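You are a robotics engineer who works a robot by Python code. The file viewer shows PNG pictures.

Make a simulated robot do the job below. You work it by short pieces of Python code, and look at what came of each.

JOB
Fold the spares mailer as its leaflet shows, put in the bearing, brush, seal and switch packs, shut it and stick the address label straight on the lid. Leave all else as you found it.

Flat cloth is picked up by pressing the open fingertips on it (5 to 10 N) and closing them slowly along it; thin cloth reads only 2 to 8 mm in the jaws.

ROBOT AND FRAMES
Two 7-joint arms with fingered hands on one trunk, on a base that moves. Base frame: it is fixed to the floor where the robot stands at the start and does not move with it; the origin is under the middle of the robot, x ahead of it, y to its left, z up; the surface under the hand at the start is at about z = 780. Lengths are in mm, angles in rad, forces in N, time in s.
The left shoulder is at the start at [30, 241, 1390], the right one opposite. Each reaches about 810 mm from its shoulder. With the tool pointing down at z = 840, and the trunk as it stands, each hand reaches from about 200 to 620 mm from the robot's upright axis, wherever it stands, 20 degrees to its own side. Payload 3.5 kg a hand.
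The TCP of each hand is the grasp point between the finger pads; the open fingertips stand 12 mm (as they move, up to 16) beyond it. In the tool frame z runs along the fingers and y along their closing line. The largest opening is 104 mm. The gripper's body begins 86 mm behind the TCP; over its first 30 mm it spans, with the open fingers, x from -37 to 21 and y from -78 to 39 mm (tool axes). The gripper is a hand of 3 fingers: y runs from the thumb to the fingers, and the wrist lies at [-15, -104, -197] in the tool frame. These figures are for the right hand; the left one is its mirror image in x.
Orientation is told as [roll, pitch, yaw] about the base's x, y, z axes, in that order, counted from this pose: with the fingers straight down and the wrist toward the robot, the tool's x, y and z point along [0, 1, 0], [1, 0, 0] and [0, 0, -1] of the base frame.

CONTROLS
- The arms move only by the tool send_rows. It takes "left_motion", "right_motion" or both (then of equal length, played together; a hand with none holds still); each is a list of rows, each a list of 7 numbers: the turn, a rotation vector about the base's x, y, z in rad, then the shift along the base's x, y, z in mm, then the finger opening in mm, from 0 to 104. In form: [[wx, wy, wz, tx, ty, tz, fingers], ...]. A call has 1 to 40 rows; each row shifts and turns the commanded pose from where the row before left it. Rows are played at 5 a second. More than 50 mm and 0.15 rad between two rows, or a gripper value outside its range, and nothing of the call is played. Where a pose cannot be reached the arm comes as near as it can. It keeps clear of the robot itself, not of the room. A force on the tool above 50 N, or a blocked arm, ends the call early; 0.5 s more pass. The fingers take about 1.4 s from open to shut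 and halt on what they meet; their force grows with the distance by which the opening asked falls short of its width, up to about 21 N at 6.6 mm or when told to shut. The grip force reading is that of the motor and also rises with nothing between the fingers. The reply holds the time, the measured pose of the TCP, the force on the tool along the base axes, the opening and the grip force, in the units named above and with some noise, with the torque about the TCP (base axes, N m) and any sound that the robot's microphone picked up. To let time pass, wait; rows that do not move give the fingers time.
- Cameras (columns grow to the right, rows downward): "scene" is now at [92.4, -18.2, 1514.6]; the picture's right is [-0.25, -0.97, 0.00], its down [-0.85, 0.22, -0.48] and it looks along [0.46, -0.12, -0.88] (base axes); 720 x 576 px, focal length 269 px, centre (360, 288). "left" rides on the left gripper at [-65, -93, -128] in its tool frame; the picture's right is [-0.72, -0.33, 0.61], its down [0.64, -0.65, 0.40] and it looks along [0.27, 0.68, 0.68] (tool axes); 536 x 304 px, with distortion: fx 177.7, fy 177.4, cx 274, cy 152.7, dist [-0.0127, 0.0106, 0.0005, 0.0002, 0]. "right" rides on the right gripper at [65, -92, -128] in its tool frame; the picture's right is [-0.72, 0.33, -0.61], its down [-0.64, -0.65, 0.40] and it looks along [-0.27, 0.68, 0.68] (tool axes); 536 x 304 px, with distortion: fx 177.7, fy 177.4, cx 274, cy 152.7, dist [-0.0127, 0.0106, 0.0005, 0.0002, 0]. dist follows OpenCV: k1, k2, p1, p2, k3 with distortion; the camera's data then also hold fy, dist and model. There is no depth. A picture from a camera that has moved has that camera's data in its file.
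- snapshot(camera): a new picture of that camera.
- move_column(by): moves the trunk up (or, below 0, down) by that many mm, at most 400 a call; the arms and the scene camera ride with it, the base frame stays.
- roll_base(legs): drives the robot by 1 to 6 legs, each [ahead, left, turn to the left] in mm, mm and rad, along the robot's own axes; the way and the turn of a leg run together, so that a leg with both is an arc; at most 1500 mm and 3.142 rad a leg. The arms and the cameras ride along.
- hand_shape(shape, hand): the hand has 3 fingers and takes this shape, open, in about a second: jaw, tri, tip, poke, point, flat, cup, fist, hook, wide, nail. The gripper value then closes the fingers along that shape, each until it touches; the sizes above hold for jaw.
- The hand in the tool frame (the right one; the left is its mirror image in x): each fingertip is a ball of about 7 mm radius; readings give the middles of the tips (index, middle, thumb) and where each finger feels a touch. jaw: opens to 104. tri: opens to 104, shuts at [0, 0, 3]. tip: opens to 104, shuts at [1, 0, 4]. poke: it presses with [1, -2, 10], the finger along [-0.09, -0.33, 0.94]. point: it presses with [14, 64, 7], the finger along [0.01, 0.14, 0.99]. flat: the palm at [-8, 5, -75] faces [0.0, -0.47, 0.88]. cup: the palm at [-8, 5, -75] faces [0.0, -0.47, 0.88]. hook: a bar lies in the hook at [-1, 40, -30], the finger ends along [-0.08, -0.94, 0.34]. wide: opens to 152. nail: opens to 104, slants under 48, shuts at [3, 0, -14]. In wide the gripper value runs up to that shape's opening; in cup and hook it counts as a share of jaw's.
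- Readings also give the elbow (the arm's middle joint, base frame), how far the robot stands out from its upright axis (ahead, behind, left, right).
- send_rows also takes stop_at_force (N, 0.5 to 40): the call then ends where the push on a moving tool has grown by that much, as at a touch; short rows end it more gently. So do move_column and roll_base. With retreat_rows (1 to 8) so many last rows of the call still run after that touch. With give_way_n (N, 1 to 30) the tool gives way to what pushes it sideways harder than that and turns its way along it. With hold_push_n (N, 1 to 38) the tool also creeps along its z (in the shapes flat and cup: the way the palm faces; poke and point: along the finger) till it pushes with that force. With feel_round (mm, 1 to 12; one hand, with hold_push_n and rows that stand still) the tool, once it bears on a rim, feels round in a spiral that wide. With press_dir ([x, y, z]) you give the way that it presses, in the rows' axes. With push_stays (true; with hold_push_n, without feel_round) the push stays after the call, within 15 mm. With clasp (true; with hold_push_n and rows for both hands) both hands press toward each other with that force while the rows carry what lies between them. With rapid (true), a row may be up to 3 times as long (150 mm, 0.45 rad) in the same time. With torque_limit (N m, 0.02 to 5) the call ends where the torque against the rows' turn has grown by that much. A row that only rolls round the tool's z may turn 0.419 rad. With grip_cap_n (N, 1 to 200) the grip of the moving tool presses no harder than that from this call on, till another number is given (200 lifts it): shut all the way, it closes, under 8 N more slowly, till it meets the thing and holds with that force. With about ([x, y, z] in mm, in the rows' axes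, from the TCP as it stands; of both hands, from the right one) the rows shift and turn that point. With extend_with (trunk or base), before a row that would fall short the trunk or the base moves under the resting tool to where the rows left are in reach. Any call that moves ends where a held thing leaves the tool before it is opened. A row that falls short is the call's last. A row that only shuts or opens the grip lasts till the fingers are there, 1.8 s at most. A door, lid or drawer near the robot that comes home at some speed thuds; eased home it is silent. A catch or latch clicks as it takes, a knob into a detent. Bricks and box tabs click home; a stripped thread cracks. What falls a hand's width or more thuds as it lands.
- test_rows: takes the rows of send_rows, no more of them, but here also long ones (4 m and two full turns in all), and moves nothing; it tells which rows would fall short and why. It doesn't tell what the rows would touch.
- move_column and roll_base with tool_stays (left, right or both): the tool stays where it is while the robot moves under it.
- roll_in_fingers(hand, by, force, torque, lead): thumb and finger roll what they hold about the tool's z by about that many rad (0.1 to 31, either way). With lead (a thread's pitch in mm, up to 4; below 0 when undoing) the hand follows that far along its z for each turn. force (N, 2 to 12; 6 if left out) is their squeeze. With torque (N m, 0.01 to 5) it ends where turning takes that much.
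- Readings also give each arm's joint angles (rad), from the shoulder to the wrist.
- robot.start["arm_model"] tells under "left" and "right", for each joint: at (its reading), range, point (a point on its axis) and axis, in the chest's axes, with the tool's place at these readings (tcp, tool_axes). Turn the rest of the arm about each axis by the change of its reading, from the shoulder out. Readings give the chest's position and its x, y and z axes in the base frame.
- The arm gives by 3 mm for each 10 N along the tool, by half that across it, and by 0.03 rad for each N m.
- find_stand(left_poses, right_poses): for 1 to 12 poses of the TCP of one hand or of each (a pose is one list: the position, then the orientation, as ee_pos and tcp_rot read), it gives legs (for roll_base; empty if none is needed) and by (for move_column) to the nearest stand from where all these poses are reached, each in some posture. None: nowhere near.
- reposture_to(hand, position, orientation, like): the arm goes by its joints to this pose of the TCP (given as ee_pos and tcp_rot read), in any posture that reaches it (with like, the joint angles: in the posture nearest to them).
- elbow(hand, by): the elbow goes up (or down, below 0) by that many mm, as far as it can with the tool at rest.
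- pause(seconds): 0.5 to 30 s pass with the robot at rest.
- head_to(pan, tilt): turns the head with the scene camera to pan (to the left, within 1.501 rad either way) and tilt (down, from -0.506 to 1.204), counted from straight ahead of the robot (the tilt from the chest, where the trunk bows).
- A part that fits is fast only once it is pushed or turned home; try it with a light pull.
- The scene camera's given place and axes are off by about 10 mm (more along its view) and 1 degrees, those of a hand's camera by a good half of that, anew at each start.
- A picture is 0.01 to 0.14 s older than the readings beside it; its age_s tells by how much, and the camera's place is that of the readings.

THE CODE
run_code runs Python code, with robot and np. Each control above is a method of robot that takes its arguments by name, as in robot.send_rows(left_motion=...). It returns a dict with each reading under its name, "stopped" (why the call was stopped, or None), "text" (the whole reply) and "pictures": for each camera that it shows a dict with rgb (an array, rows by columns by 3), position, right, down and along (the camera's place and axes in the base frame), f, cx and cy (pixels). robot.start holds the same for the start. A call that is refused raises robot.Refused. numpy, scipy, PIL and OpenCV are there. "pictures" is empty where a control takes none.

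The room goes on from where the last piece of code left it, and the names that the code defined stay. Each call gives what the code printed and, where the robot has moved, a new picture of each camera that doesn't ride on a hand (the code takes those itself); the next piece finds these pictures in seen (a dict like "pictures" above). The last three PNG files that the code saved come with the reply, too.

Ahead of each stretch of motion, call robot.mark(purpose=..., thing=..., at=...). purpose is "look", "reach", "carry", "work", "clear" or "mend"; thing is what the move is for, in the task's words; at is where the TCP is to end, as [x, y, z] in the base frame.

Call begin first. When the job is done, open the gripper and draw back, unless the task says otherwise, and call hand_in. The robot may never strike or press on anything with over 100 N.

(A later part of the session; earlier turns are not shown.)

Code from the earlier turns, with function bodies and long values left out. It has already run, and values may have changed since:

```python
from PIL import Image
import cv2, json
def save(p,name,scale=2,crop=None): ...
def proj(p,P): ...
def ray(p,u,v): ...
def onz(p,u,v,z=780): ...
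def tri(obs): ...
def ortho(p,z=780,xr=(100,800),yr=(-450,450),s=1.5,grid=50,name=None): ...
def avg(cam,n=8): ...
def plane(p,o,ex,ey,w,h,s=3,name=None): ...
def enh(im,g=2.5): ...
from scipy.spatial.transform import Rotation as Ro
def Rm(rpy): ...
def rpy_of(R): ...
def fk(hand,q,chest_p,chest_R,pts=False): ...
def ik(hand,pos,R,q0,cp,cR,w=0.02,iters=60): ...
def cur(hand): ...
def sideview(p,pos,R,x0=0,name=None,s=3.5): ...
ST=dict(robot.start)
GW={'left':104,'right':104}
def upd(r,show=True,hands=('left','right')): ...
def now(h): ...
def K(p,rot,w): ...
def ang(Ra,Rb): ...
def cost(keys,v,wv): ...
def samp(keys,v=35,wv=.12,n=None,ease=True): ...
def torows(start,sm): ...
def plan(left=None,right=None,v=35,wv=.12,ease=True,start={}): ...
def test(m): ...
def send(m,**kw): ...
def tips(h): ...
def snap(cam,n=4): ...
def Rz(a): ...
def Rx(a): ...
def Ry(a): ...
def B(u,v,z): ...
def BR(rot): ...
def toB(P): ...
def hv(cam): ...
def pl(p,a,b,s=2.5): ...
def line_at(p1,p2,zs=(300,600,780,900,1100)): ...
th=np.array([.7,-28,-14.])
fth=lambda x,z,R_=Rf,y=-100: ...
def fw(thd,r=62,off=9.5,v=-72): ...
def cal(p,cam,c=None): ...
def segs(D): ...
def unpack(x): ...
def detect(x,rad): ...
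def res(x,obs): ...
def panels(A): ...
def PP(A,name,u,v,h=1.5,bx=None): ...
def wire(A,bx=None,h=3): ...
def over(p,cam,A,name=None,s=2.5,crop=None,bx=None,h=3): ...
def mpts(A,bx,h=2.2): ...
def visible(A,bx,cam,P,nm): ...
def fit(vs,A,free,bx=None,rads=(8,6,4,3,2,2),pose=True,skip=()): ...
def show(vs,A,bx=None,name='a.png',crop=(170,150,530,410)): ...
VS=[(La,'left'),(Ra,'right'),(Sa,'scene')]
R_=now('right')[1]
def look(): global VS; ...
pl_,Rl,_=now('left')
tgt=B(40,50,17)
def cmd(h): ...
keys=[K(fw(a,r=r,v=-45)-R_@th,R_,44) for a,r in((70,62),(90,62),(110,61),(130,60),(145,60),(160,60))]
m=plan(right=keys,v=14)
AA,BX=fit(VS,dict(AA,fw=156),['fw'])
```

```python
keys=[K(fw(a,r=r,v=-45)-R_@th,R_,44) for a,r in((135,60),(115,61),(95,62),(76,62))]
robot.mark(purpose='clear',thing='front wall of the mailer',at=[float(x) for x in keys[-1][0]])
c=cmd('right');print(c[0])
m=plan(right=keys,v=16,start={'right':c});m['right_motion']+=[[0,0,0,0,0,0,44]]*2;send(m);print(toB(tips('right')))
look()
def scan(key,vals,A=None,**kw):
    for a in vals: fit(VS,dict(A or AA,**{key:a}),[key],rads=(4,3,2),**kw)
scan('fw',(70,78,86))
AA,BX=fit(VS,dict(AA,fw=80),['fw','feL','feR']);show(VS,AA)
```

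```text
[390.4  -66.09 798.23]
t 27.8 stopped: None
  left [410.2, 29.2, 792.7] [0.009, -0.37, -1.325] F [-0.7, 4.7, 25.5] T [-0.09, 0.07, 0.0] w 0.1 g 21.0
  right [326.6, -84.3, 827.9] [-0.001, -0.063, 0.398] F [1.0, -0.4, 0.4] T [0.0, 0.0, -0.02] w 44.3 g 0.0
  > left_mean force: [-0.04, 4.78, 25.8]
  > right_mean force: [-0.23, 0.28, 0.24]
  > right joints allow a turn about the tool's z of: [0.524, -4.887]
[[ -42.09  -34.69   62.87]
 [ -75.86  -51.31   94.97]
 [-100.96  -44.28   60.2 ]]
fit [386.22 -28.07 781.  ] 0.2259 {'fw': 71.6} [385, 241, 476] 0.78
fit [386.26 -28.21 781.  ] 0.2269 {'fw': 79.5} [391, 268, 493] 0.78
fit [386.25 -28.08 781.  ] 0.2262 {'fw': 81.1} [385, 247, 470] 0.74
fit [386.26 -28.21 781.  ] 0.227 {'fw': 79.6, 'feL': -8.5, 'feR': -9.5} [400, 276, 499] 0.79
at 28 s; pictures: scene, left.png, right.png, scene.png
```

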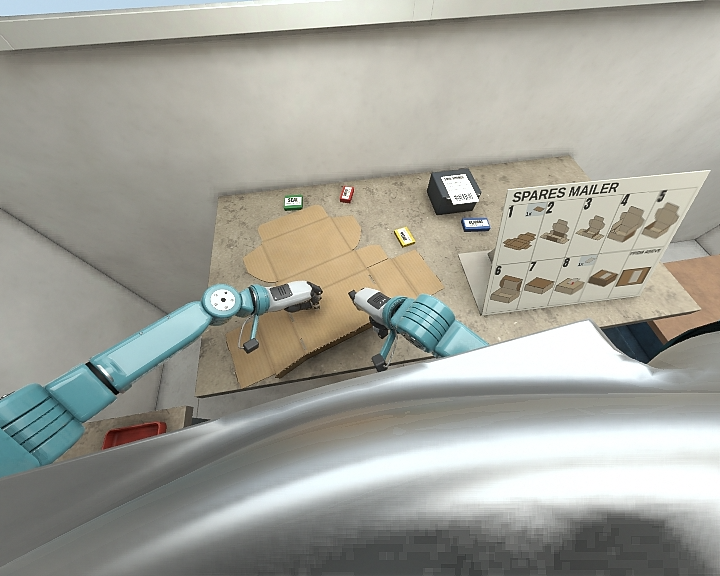

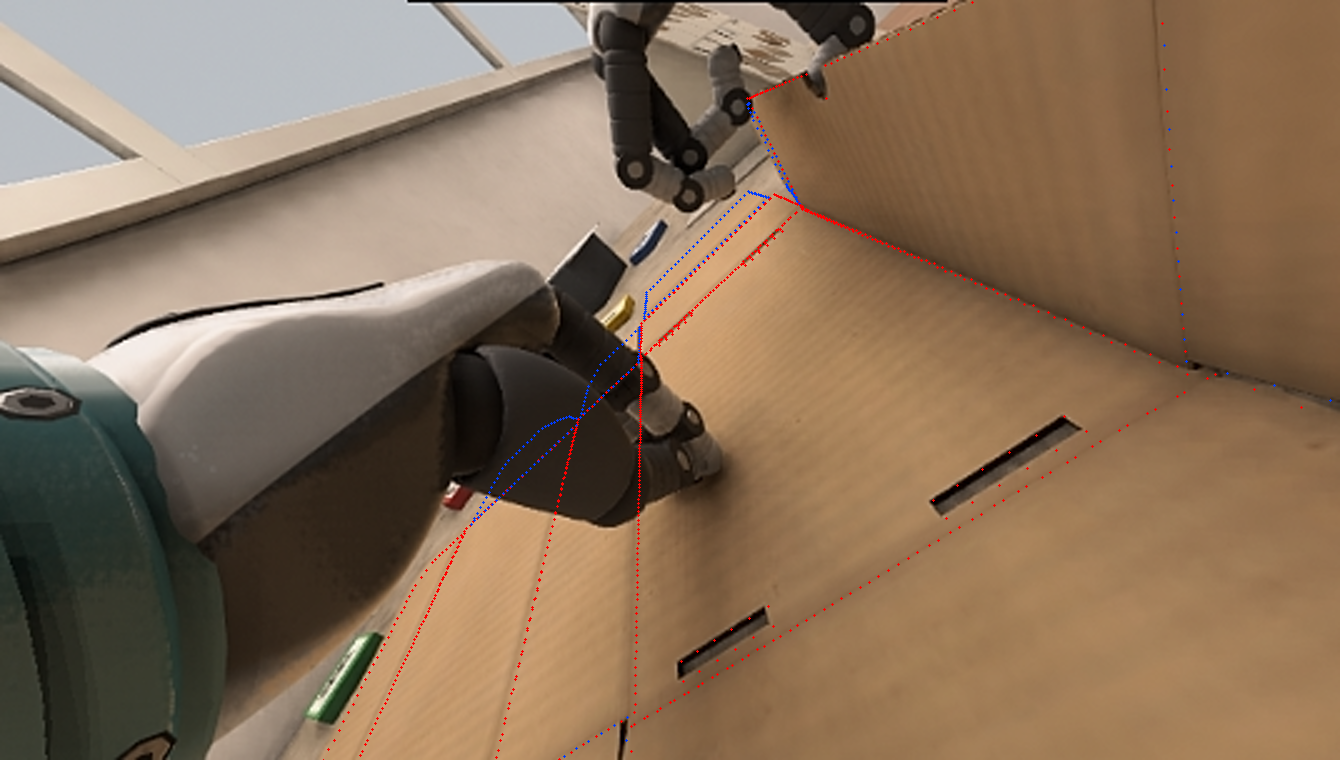

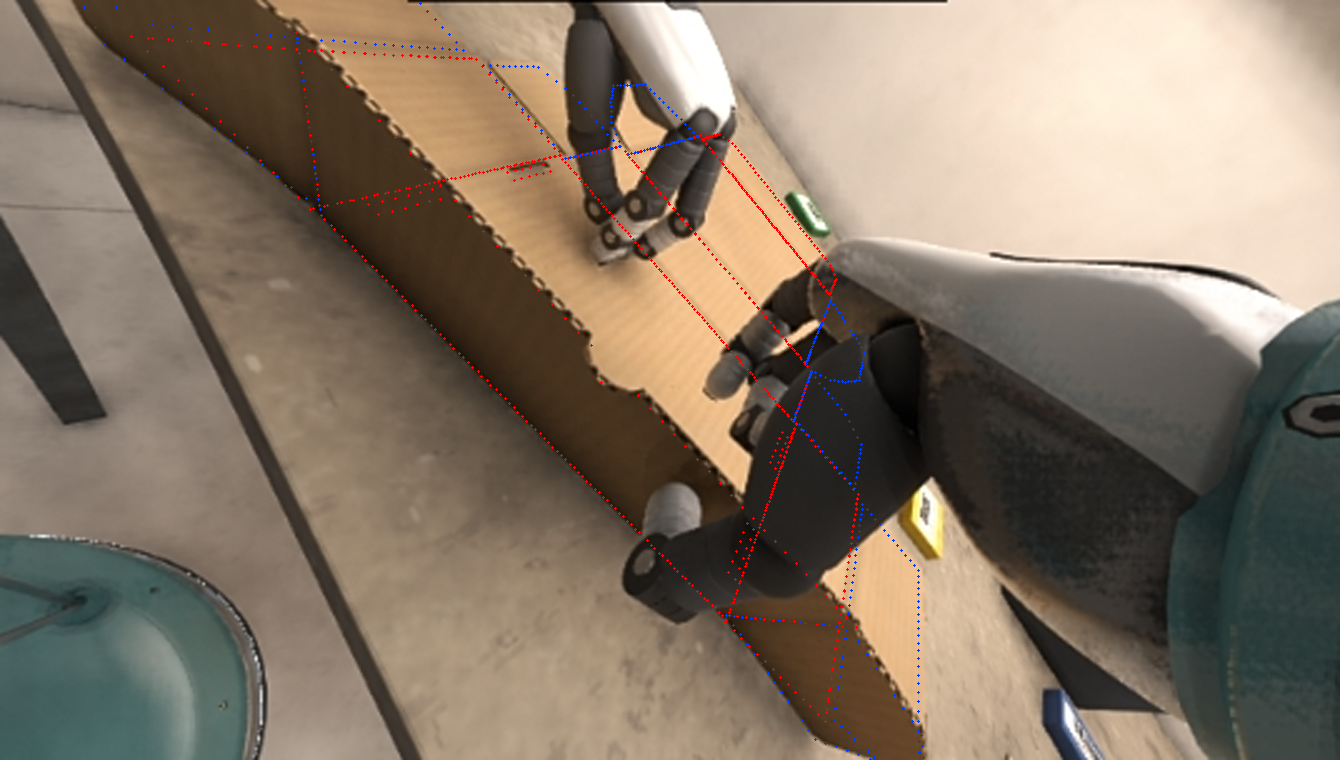

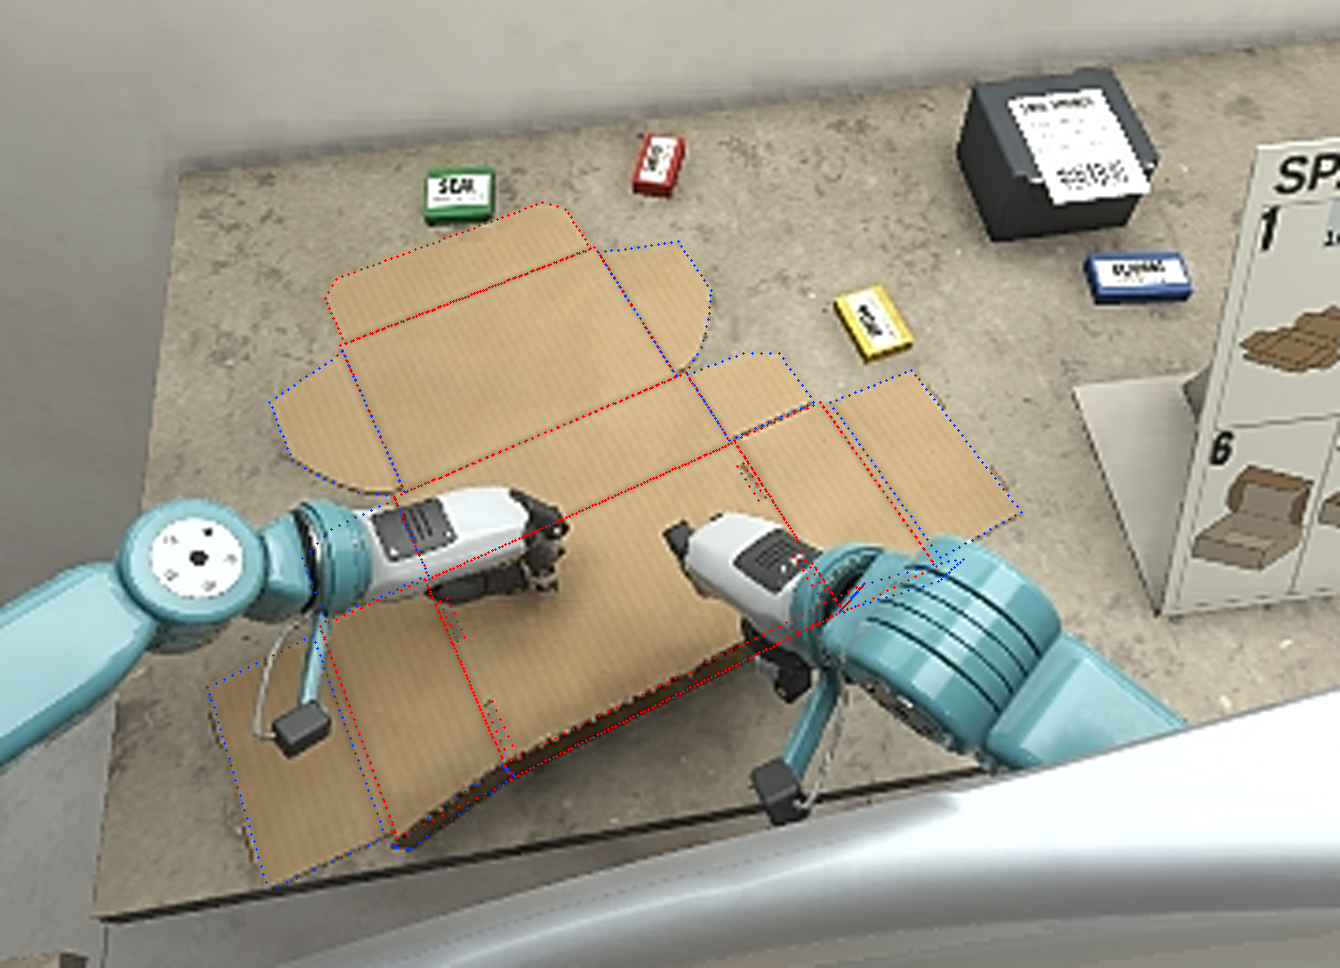

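```python
def caps(shape,w):
    C=[]
    def ch(pts,rs):
        for i in range(len(pts)-1): C.append((np.array(pts[i],float),np.array(pts[i+1],float),rs[i]))
    f=min(w,104)/104;mix=lambda a,b:np.array(a)*(1-f)+np.array(b)*f
    if shape=='nail' and w<48:
        g=w/2+6
        ch([(1,g,-15),(1,g+13,-18),(4,g+24,-38),(9,33,-72)],[7,7.5,9]);ch([(0,-g,-15),(0,-g-22,-18),(3,-g-16,-55)],[8,10]);ch([(3,-g-14,-58),(6,-22,-78)],[16])
    else:
        ch([mix((6,7,4),(6,59,3)),mix((7,17,-7),(7,61,-12)),mix((8,32,-29),(8,58,-37)),(9,33,-72)],[7,7.5,9])
        ch([mix((0,-8,3),(0,-60,2)),mix((2,-22,-17),(2,-54,-22)),mix((5,-26,-50),(5,-38,-54))],[8,10]);ch([mix((5,-26,-55),(5,-34,-60)),(6,-22,-78)],[16])
    if shape in('nail','tip'): ch([(-10,-4,-47),(-10,0,-33),(-11,27,-33),(-13,38,-76)],[7,7.5,9])
    else: ch([mix((-11,7,4),(-11,59,4)),mix((-12,22,-4),(-12,64,-11)),mix((-13,42,-30),(-13,64,-40)),(-13,38,-76)],[7,7.5,9])
    ch([(8,30,-76),(0,-35,-118)],[15]);ch([(-15,32,-80),(-22,-35,-118)],[15]);ch([(-13,-30,-113),(-15,-55,-132)],[23]);ch([(-15,-58,-136),(-15,-80,-165)],[30]);ch([(-15,-104,-197),(-15,-104,-198)],[48])
    ch([(8,-72,-150),(66,-100,-138)],[6]);ch([(68,-100,-136),(69,-102,-138)],[19])
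    return C
def spheres(hand,k,shape):
    P=[];Rr=[];ids=[]
    for j,(a,b,r) in enumerate(caps(shape,k[2])):
        n=max(2,int(np.linalg.norm(b-a)/6)+1)
        for f in np.linspace(0,1,n): P.append(a+f*(b-a));Rr.append(r);ids.append(j)
    P=np.array(P)
    if hand=='left': P[:,0]*=-1
    return k[0]+P@k[1].T,np.array(Rr),P
def drawhand(im,q,hand,k,shape,s,c0=(0,0)):
    P,Rr,_=spheres(hand,k,shape);uv=(proj(q,P)-c0)*s;d=np.linalg.norm(P-q['position'],axis=1)
    for (u,v),r,dd,z in zip(uv,Rr,d,(P-q['position'])@q['along']):
        if z>30: cv2.circle(im,(int(u),int(v)),int(r/z*q['f']*s),(0,255,0),1)
def polyd(X,Pg):
    Pg=np.array(Pg,float);a=Pg;b=np.roll(Pg,-1,0);d=b-a
    t=np.clip(((X[:,None]-a)*d).sum(-1)/(d*d).sum(-1),0,1);e=np.linalg.norm(X[:,None]-a-t[...,None]*d,axis=-1).min(1)
    cr=((a[:,1]>X[:,None,1])!=(b[:,1]>X[:,None,1]))&(X[:,None,0]<a[:,0]+(X[:,None,1]-a[:,1])*d[:,0]/(d[:,1]+1e-12))
    return np.where(cr.sum(1)%2==1,0,e)
def clear(hand,k,shape,A,bx=None,lim=10,raw=False):
    bx=bx or BX;P,Rr,Pt=spheres(hand,k,shape);X=np.c_[(P-bx['c'])@Rz(bx['yaw']),np.ones(len(P))];o={}
    for n,(T,Pg) in panels(A).items():
        if n[:4]=='slot': continue
        q=X@np.linalg.inv(T).T;d=np.hypot(polyd(q[:,:2],Pg),q[:,2]-1.5)-1.5-Rr;i=d.argmin()
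        if d[i]<lim: o[n]=(round(float(d[i]),1),Pt[i].round().astype(int).tolist())
    d=P[:,2]-781-Rr;i=d.argmin()
    if d[i]<lim: o['table']=(round(float(d[i]),1),Pt[i].round().astype(int).tolist())
    return o
def hh(kl,sl,kr,sr):
    P,r,_=spheres('left',kl,sl);Q,s,_=spheres('right',kr,sr);return round(float((np.linalg.norm(P[:,None]-Q,axis=-1)-r[:,None]-s).min()),1)
def SH(h): return ST[h+'_shape']
for (p,c) in VS:
    crop=(190,230,490,400) if c=='scene' else None;s=4.4 if crop else 2.5
    im=p['rgb'][crop[1]:crop[3],crop[0]:crop[2]] if crop else p['rgb'];im=cv2.resize(im,None,fx=s,fy=s,interpolation=cv2.INTER_CUBIC);ov=im.copy()
    for h in('left','right'):
        if h!=c: drawhand(ov,cal(p,c),h,now(h),SH(h),s,crop[:2] if crop else (0,0))
    Image.fromarray(cv2.addWeighted(im,.6,ov,.4,0)).save(c+'.png')
```

```text
at 28 s; pictures: left.png, right.png, scene.png
```

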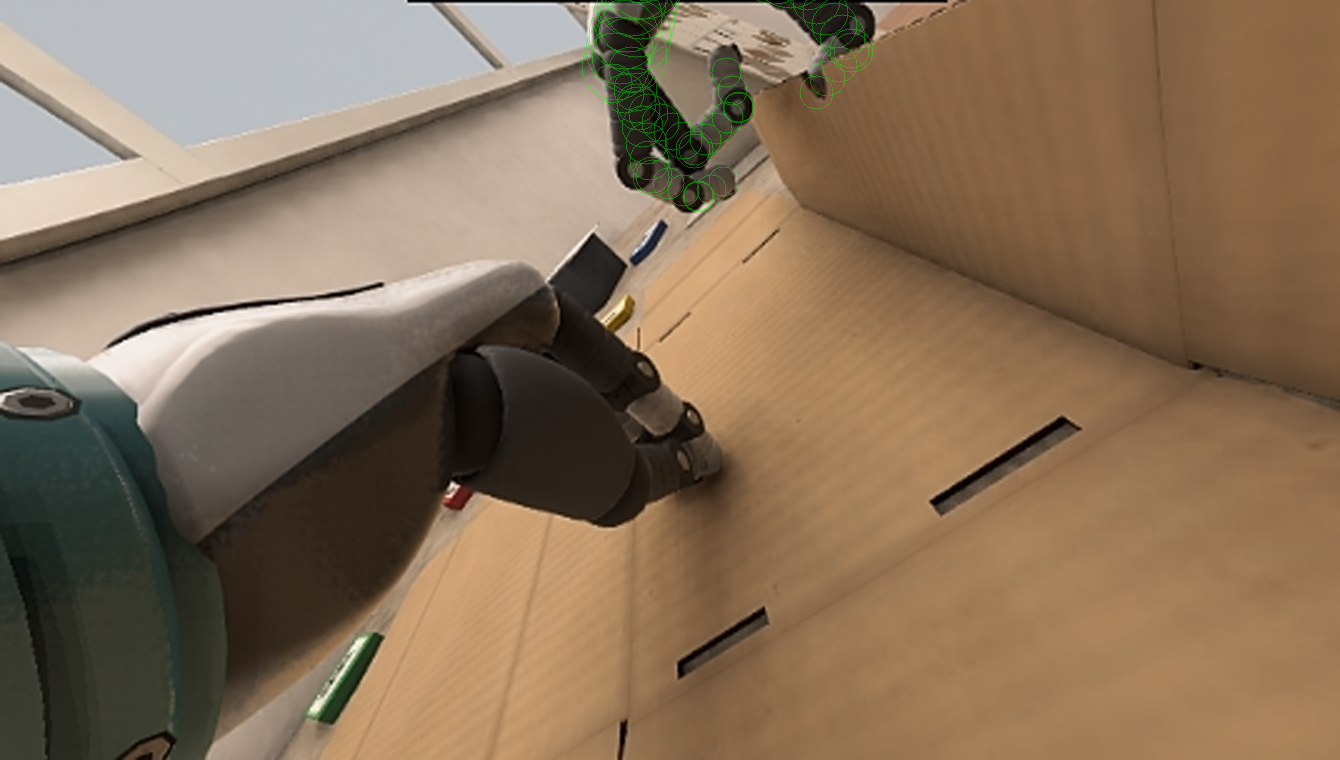

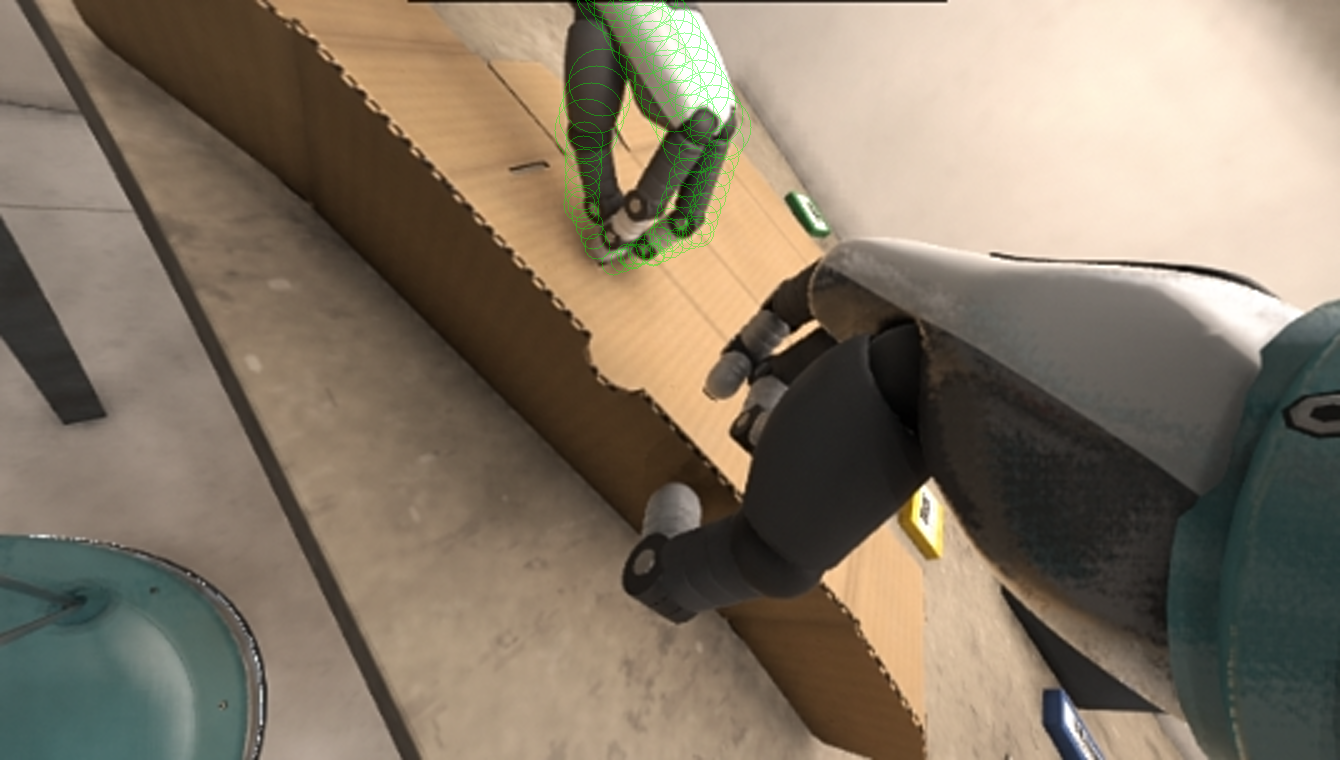

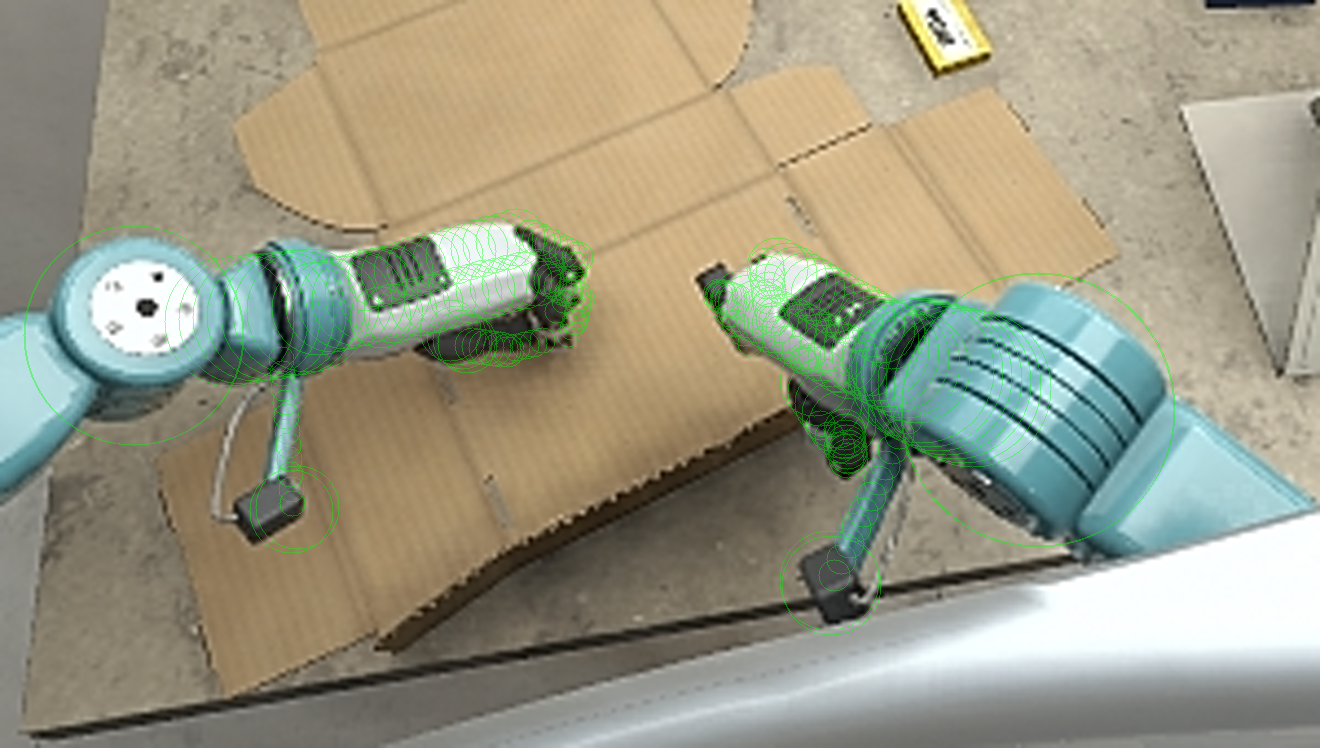

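```python
robot.pause(seconds=3);r=upd(robot.pause(seconds=1))
look();AA,BX=fit(VS,AA,['fw','feL','feR'],rads=(4,3,2,2))
for p,c in VS[:2]: fit([(p,c)],AA,['fw','feL','feR'],rads=(4,3,2,2))
```

```text
t 31.8 stopped: None
  left [410.2, 29.2, 792.7] [0.009, -0.37, -1.325] F [-0.2, 4.4, 26.7] T [-0.07, 0.05, 0.01] w 0.1 g 21.2
  right [326.6, -84.2, 827.7] [-0.001, -0.06, 0.397] F [-0.8, -0.6, -0.7] T [-0.02, -0.01, -0.01] w 44.3 g 0.2
  > left_mean force: [-0.01, 4.69, 26.42]
  > right_mean force: [0.14, -0.03, 0.17]
fit [386.28 -28.05 781.  ] 0.2267 {'fw': 79.4, 'feL': -8.7, 'feR': -9.5} [399, 275, 490] 0.8
fit [386.16 -28.52 781.  ] 0.2199 {'fw': 79.5, 'feL': -13.8, 'feR': -8.5} [378] 0.89
fit [385.79 -24.74 781.  ] 0.2296 {'fw': 80.7, 'feL': -9.1, 'feR': -9.5} [305] 0.64
at 32 s; pictures: scene
```

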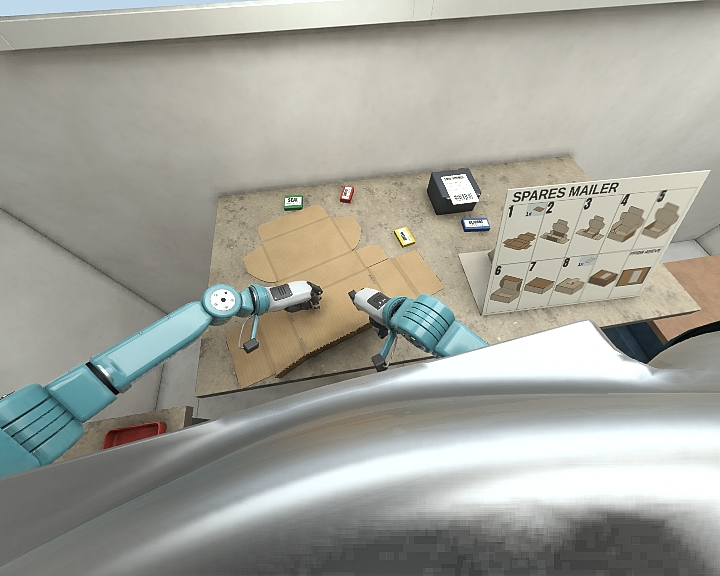

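```python
_caps=caps
def caps(shape,w):
    C=_caps(shape,w);C[-1]=(np.array([68,-104,-138.]),np.array([71,-110,-141.]),18);C[-2]=(np.array([8,-72,-150.]),np.array([66,-104,-138.]),6);return C
# how far was the ear bent back at the 142 degree stop (pixels from the earlier left picture)
q=cal(VS[0][0],'left')
for e in (0,-10,-15,-20,-25,-30): print(e,(proj(q,np.array([PP(dict(AA,fw=142,feL=e),'feL',u,v,1.5) for u,v in((-147,117.5),(-145,165))]))*2.5).round().tolist())
for lean in (.35,.5,.62):
  for u0,v0,yw in ((-35,45,-1.57),(-35,70,-1.57),(-42,45,-1.65),(-42,20,-1.57)):
    k=K(B(u0,v0,11.5),BR([0,-lean,yw]),0)
    mx=[a for a in range(90,141,2) if not any(n in clear('left',k,'jaw',dict(AA,bw=a),lim=0) for n in('lid','dfL','tk','bw','beL'))]
    a=mx[-1]+2
    print(lean,u0,v0,yw,mx[-1],{n:x for n,x in clear('left',k,'jaw',dict(AA,bw=a),lim=12).items() if n not in('base','table')})
```

```text
0 [[821.0, 422.0], [1019.0, 703.0]]
-10 [[821.0, 422.0], [1037.0, 643.0]]
-15 [[821.0, 422.0], [1043.0, 603.0]]
-20 [[821.0, 422.0], [1044.0, 558.0]]
-25 [[821.0, 422.0], [1042.0, 509.0]]
-30 [[821.0, 422.0], [1036.0, 458.0]]
0.35 -35 45 -1.57 110 {'dfL': (-1.9, [15, -104, -197])}
0.35 -35 70 -1.57 116 {'dfL': (-3.6, [15, -65, -146])}
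0.35 -42 45 -1.65 108 {'dfL': (-2.9, [15, -104, -197])}
0.35 -42 20 -1.57 108 {'dfL': (-5.3, [15, -104, -198])}
0.5 -35 45 -1.57 118 {'dfL': (-2.1, [15, -69, -150])}
0.5 -35 70 -1.57 120 {'lid': (12.0, [18, 4, -96]), 'dfL': (-0.7, [15, -58, -136])}
0.5 -42 45 -1.65 116 {'dfL': (-1.0, [15, -73, -155])}
0.5 -42 20 -1.57 114 {'feL': (4.4, [-68, -104, -138]), 'dfL': (-1.9, [15, -104, -197])}
0.62 -35 45 -1.57 122 {'lid': (10.2, [19, -7, -102]), 'feL': (3.8, [-68, -104, -138]), 'dfL': (-0.1, [15, -62, -141])}
0.62 -35 70 -1.57 128 {'lid': (-3.0, [17, 15, -90]), 'dfL': (-3.9, [13, -35, -117])}
0.62 -42 45 -1.65 122 {'lid': (11.7, [20, -13, -105]), 'feL': (7.6, [-68, -104, -138]), 'dfL': (-3.0, [15, -62, -141])}
0.62 -42 20 -1.57 124 {'lid': (11.1, [13, -30, -113]), 'feL': (-5.0, [-68, -104, -138]), 'dfL': (-4.2, [15, -76, -160])}
at 32 s; pictures: none, as the robot has not moved
```

```python
def chk(hand,m,start,A,shape=None,lim=6,ign=()):
    k=start
    for i,r in enumerate(m[hand+'_motion']):
        k=(k[0]+r[3:6],Ro.from_rotvec(r[:3]).as_matrix()@k[1],r[6]);c={n:x for n,x in clear(hand,k,shape or SH(hand),A(i) if callable(A) else A,lim=lim).items() if n not in ign}
        if c: print('  row',i,hand,c)
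ix=np.array([1.3,28,-14.5])
Rs=BR([0,.09,-.1]);Rh=BR([0,-.6,-1.57])
cl=cmd('left');cr=now('right')
hold=B(-35,62,16)
lkeys=[K(now('left')[0]+[-3,0,10],cl[1],0),K(B(0,58,24),BR([0,-.5,-1.57]),0),K(hold+[0,0,2],Rh,0)]
above=B(299,-135,140)-Rs@ix
rkeys=[K(cr[0]+[-3,-3,28],cr[1],44),K(B(-20,-80,112),BR([0,0,.1]),44),K(above,Rs,44)]
m=plan(left=lkeys,right=rkeys,v=38,start={'left':cl});test(m);chk('left',m,cl,AA,ign=('base','table'));chk('right',m,cr,AA);print(above)
```

```text
12 rows: every row is in reach
left fingertips at the last pose, as now bent (base frame): [[332.0, 22.0, 796.0], [350.0, 22.0, 799.0], [341.0, 24.0, 799.0]]
right fingertips at the last pose, as now bent (base frame): [[709.0, -93.0, 921.0], [679.0, -107.0, 958.0], [650.0, -100.0, 927.0]]
  row 0 right {'fw': (5.3, [0, -28, -15])}
[679.18 -97.38 909.08]
at 32 s; pictures: scene
```

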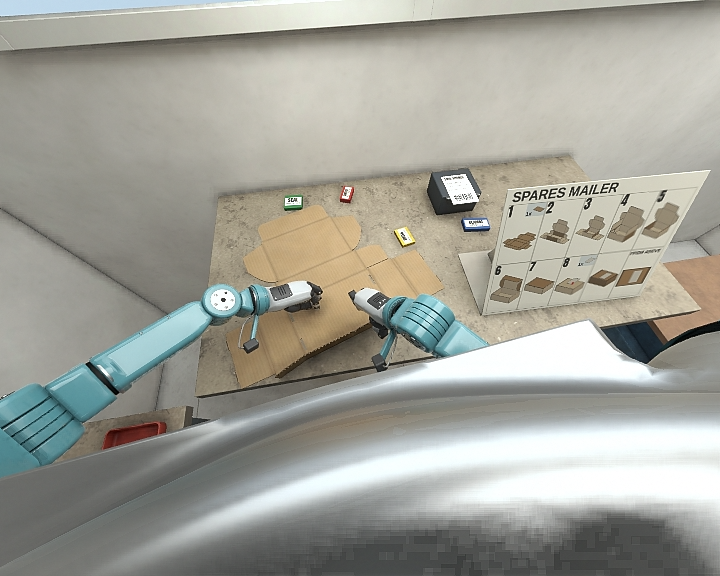

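```python
robot.mark(purpose='reach',thing='lid and back wall of the mailer',at=[679,-97,800])
send(m)
upd(robot.move_column(by=-110,tool_stays='left'));print(ST['chest position'],ST['chest axes'],ST['right_elbow'],ST['left_elbow'])
robot.mark(purpose='work',thing='mailer base, hold it down',at=[float(x) for x in B(-35,62,11)])
upd(robot.send_rows(left_motion=[[0,0,0,0,0,0,0]]*5,hold_push_n=28,press_dir=[0,0,-1],push_stays=True))
look();AA,BX=fit(VS,AA,['fw','feL','feR']);show(VS,AA);print(toB(tips('right')),toB(tips('left')))
```

```text
t 34.9 stopped: None
  left [338.3, 22.2, 799.2] [-0.008, -0.579, -1.347] F [0.5, 1.0, -0.7] T [-0.01, -0.01, -0.04] w 0.1 g 20.8
  right [677.4, -100.9, 909.2] [-0.001, 0.094, 0.123] F [0.5, -0.5, -0.3] T [0.0, -0.01, 0.03] w 44.3 g 0.0
  > left joints allow a turn about the tool's z of: [4.363, -2.618]
  > right joints allow a turn about the tool's z of: [0.0, 0.0]
t 37.3 stopped: None
  left [336.7, 23.9, 800.6] [-0.002, -0.581, -1.35] F [0.0, 0.2, 0.1] T [0.01, -0.02, -0.02] w 0.1 g 20.9
  right [685.2, -97.6, 773.6] [0.013, 0.129, 0.125] F [-7.0, -5.4, 31.3] T [0.19, -0.52, -0.14] w 42.4 g 0.0
  > right_touch: [[5.4, 27.6, -11.2], -, [-1.9, -24.8, -7.6]]
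[51.8, -0.7, 1171.6] [[0.9882, -0.0002, -0.1534], [0.0002, 1.0, 0.0002], [0.1534, -0.0002, 0.9882]] [360.2, -171.1, 1091.6] [184.1, 457.3, 984.3]
t 38.8 stopped: None
  left [336.3, 22.6, 791.3] [0.01, -0.6, -1.353] F [-3.6, 4.1, 27.9] T [-0.1, -0.17, 0.02] w 0.1 g 5.3
  right [688.0, -94.6, 773.1] [0.015, 0.106, 0.127] F [-12.0, -4.0, 32.7] T [0.29, -1.1, -0.05] w 43.9 g 0.2
  > left_mean force: [-2.53, 1.8, 15.48]
  > left_touch: [-, [10.7, 1.9, 7.8], [1.5, 0.5, 3.9]]
  > right_mean force: [-11.19, -6.51, 33.18]
  > right_touch: [[3.4, 28.9, -9.3], -, -]
  > left joints allow a turn about the tool's z of: [4.538, 0.0]
fit [387.27 -27.89 781.  ] 0.2252 {'fw': 79.6, 'feL': -9.5, 'feR': -9.5} [328, 56, 600] 0.75
[[ 306.68 -133.92    5.48]
 [ 278.47 -142.37   40.5 ]
 [ 250.71 -127.88   10.37]] [[-45.29  59.27   7.4 ]
 [-26.61  54.68   9.22]
 [-35.41  59.57  10.78]]
at 39 s; pictures: scene, left.png, right.png, scene.png
```

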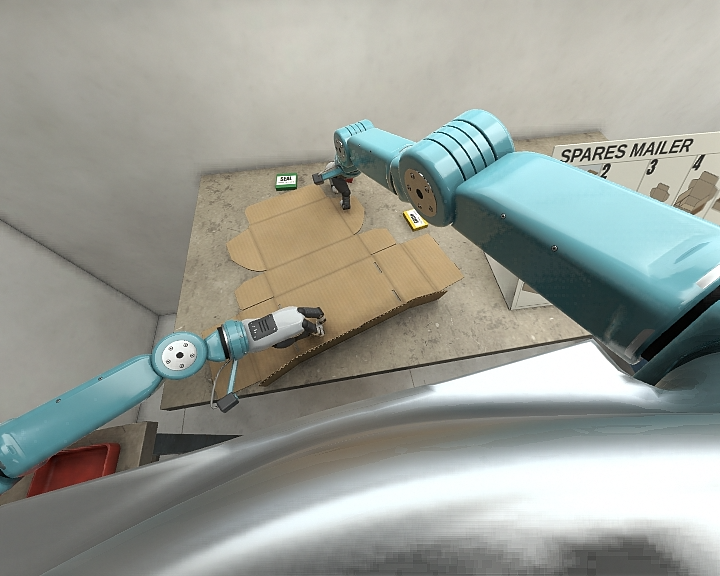

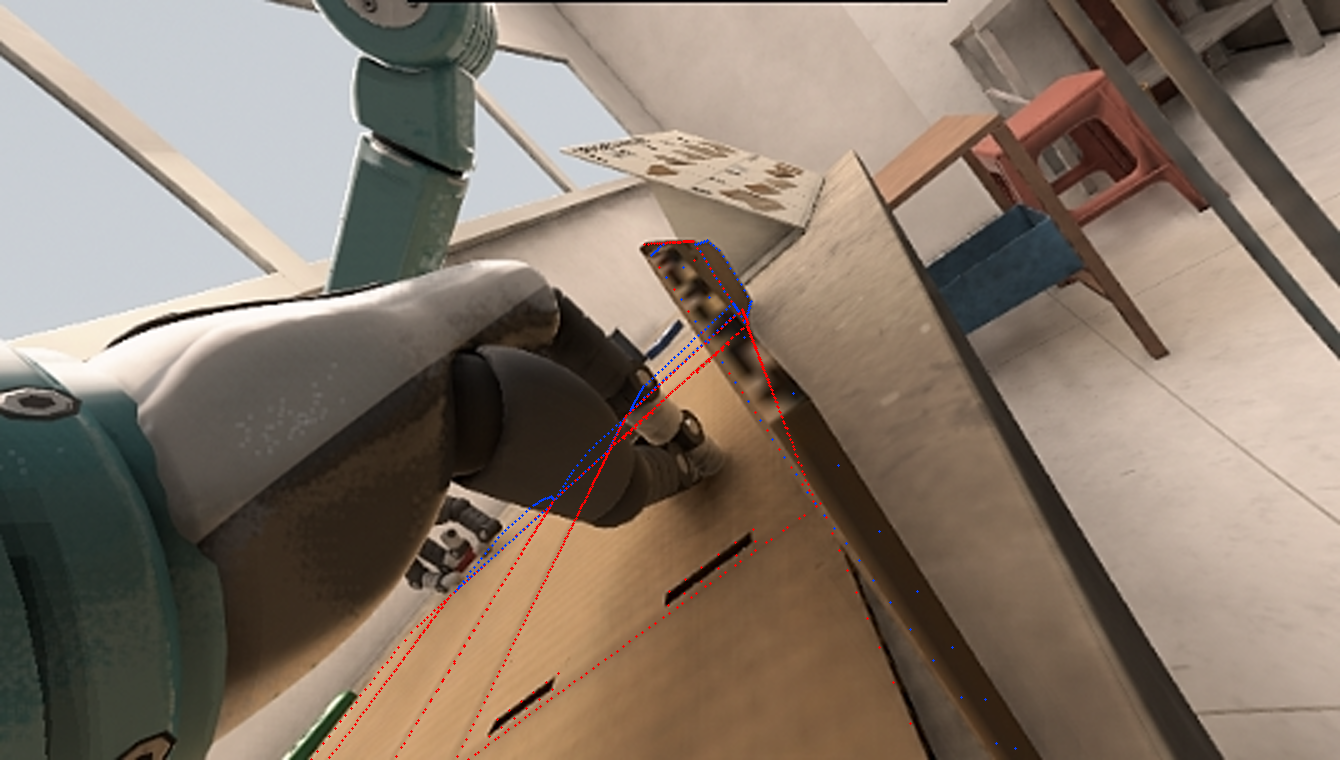

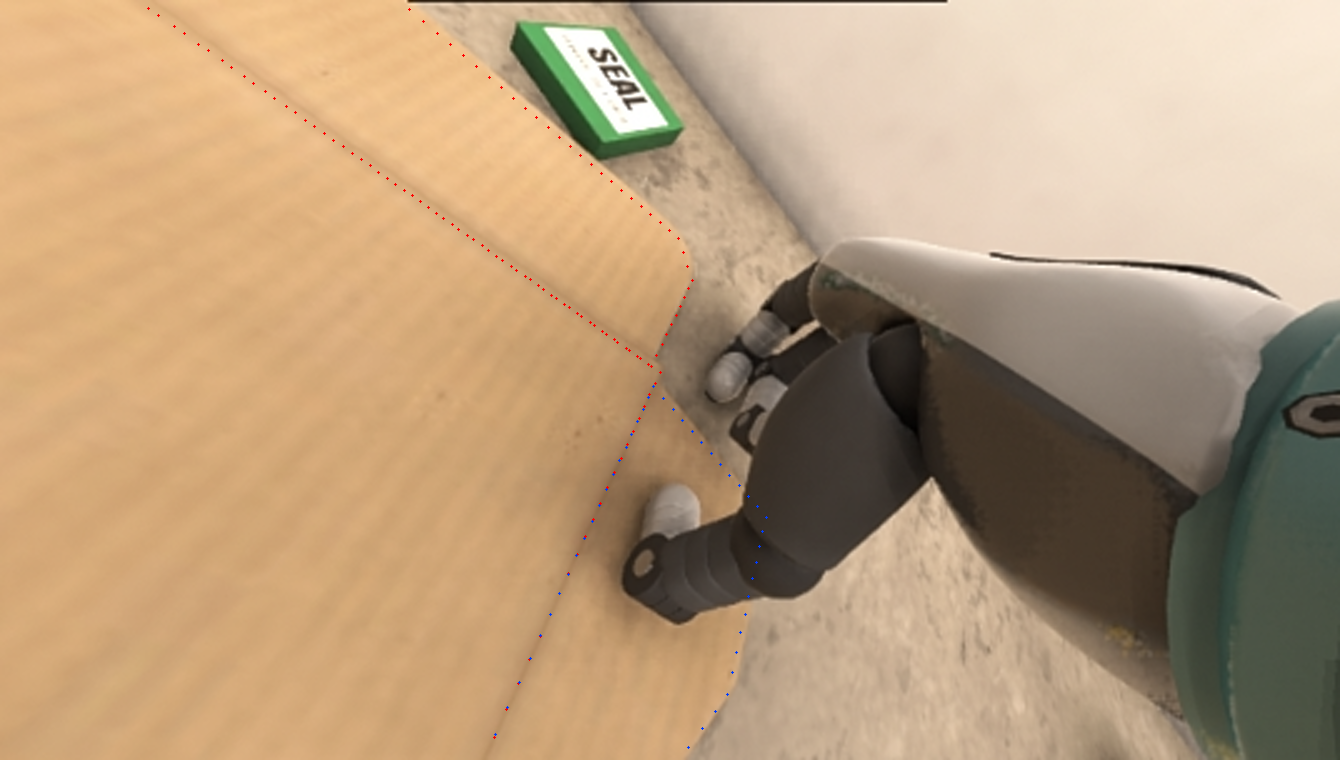

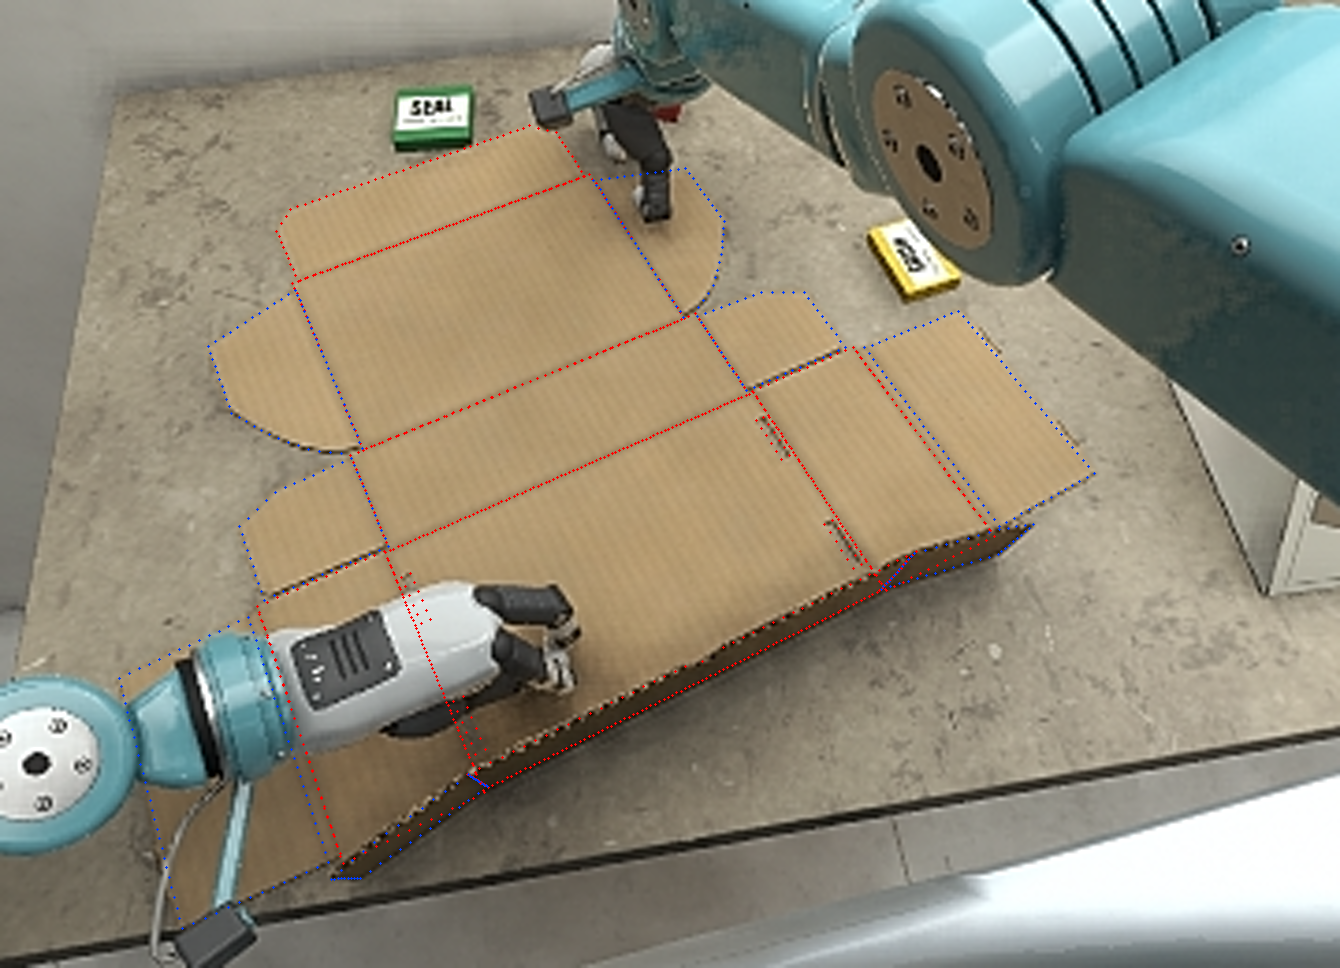

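```python
cr=cmd('right');print(cr[0])
robot.mark(purpose='work',thing='lid of the mailer, nail under its flap',at=[float(x) for x in B(277,-135,7)-Rs@ix])
p0=B(303,-135,6.5)-Rs@ix;print(p0)
send(plan(right=[K(p0,Rs,44)],v=8,start={'right':cr}))
print(toB(tips('right')))
```

```text
[677.4  -97.27 755.98]
[683.97 -96.8  775.58]
t 40.1 stopped: None
  left [336.6, 22.6, 791.3] [0.002, -0.6, -1.353] F [-6.3, 1.7, 29.0] T [-0.11, -0.15, -0.02] w 0.1 g 4.2
  right [690.6, -93.9, 782.5] [-0.001, 0.125, 0.131] F [-0.2, 0.9, 9.4] T [0.05, -0.32, 0.07] w 47.9 g 0.1
  > left_touch: [-, [11.7, 2.0, 9.7], [1.1, -0.5, 4.2]]
  > right_touch: [[3.6, 36.9, -3.2], -, -]
  > right joints allow a turn about the tool's z of: [0.349, -0.175]
[[ 320.1  -137.07    7.53]
 [ 282.21 -141.59   50.02]
 [ 253.75 -127.68   20.27]]
at 40 s; pictures: scene
```

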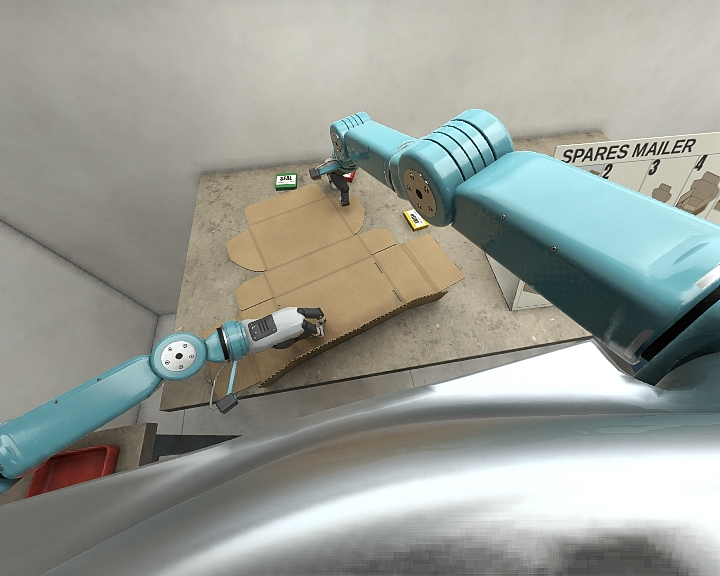

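```python
upd(robot.pause(seconds=0.6));print(ST['right_fingertips'],toB(tips('right')),cmd('right')[0])
R=hv('right');over(R,'right',AA,'r.png')
```

```text
t 40.7 stopped: None
  left [336.7, 22.6, 791.3] [0.0, -0.6, -1.353] F [-6.5, 3.8, 29.7] T [-0.1, -0.17, -0.05] w 0.1 g 4.8
  right [688.9, -95.8, 778.7] [-0.003, 0.136, 0.129] F [1.8, -0.3, 4.1] T [0.05, -0.11, -0.01] w 46.9 g 0.0
  > left_mean force: [-6.5, 3.7, 28.85]
  > left_touch: [-, [11.6, 2.4, 9.0], [0.7, 0.3, 3.6]]
  > right_mean force: [1.83, 0.83, 6.12]
  > right_touch: [[3.6, 27.3, -5.8], -, -]
[[1.0, 31.0, -12.9], [-9.4, -3.9, -48.4], [1.8, -29.6, -15.2]] [[ 311.26 -135.63    6.27]
 [ 280.65 -143.02   46.21]
 [ 251.89 -129.09   16.77]] [683.12 -96.9  775.62]
at 41 s; pictures: scene, r.png
```

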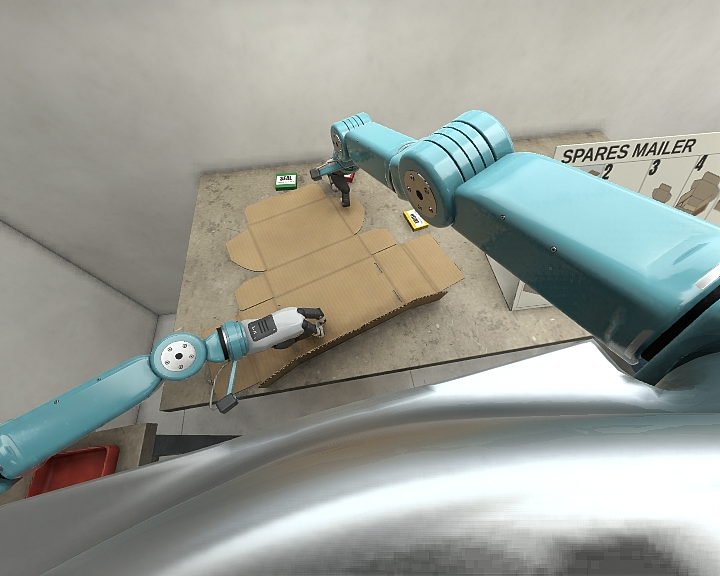

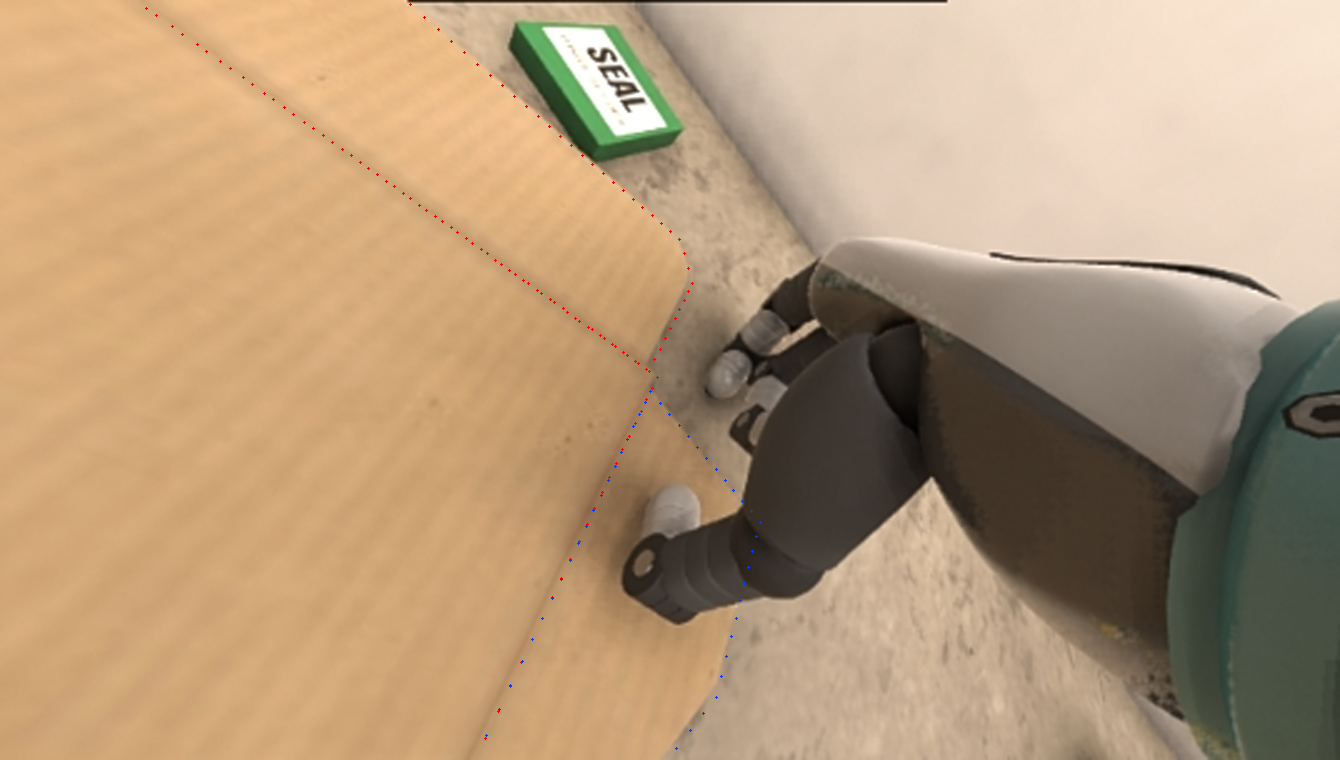

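```python
d=Rz(BX['yaw'])@np.array([-1,0,0])
rows=[[0,0,0,*(d*s),44] for s in (5,5,5,4,4,3,3)]
upd(robot.send_rows(right_motion=rows,stop_at_force=12));print(ST['right_fingertips'],toB(tips('right')))
R=hv('right');over(R,'right',AA,'r.png',6,(200,90,400,240))
```

```text
t 41.0 stopped: None
  left [336.7, 22.6, 791.3] [0.0, -0.6, -1.353] F [-7.1, 3.1, 28.3] T [-0.07, -0.17, -0.03] w 0.1 g 5.3
  right [686.1, -95.6, 778.6] [-0.001, 0.143, 0.129] F [0.5, 0.4, 2.2] T [0.0, -0.07, 0.02] w 42.6 g 0.0
  > left_touch: [-, [12.2, 2.6, 9.0], [1.0, 0.0, 4.9]]
  > right_touch: [[5.7, 25.2, -6.2], -, -]
  > right hand out of reach, approached as far as the arm can: row 1 (row 1: joint 4 at its end (1 is at the shoulder); short by 7.0 mm and 0.0 rad)
  > right joints allow a turn about the tool's z of: [0.175, -0.175]
[[1.0, 27.7, -14.4], [-9.4, -3.9, -48.4], [1.8, -29.6, -15.2]] [[ 305.6  -134.55    7.9 ]
 [ 278.29 -142.32   46.07]
 [ 249.33 -128.31   16.86]]
at 41 s; pictures: scene, r.png
```

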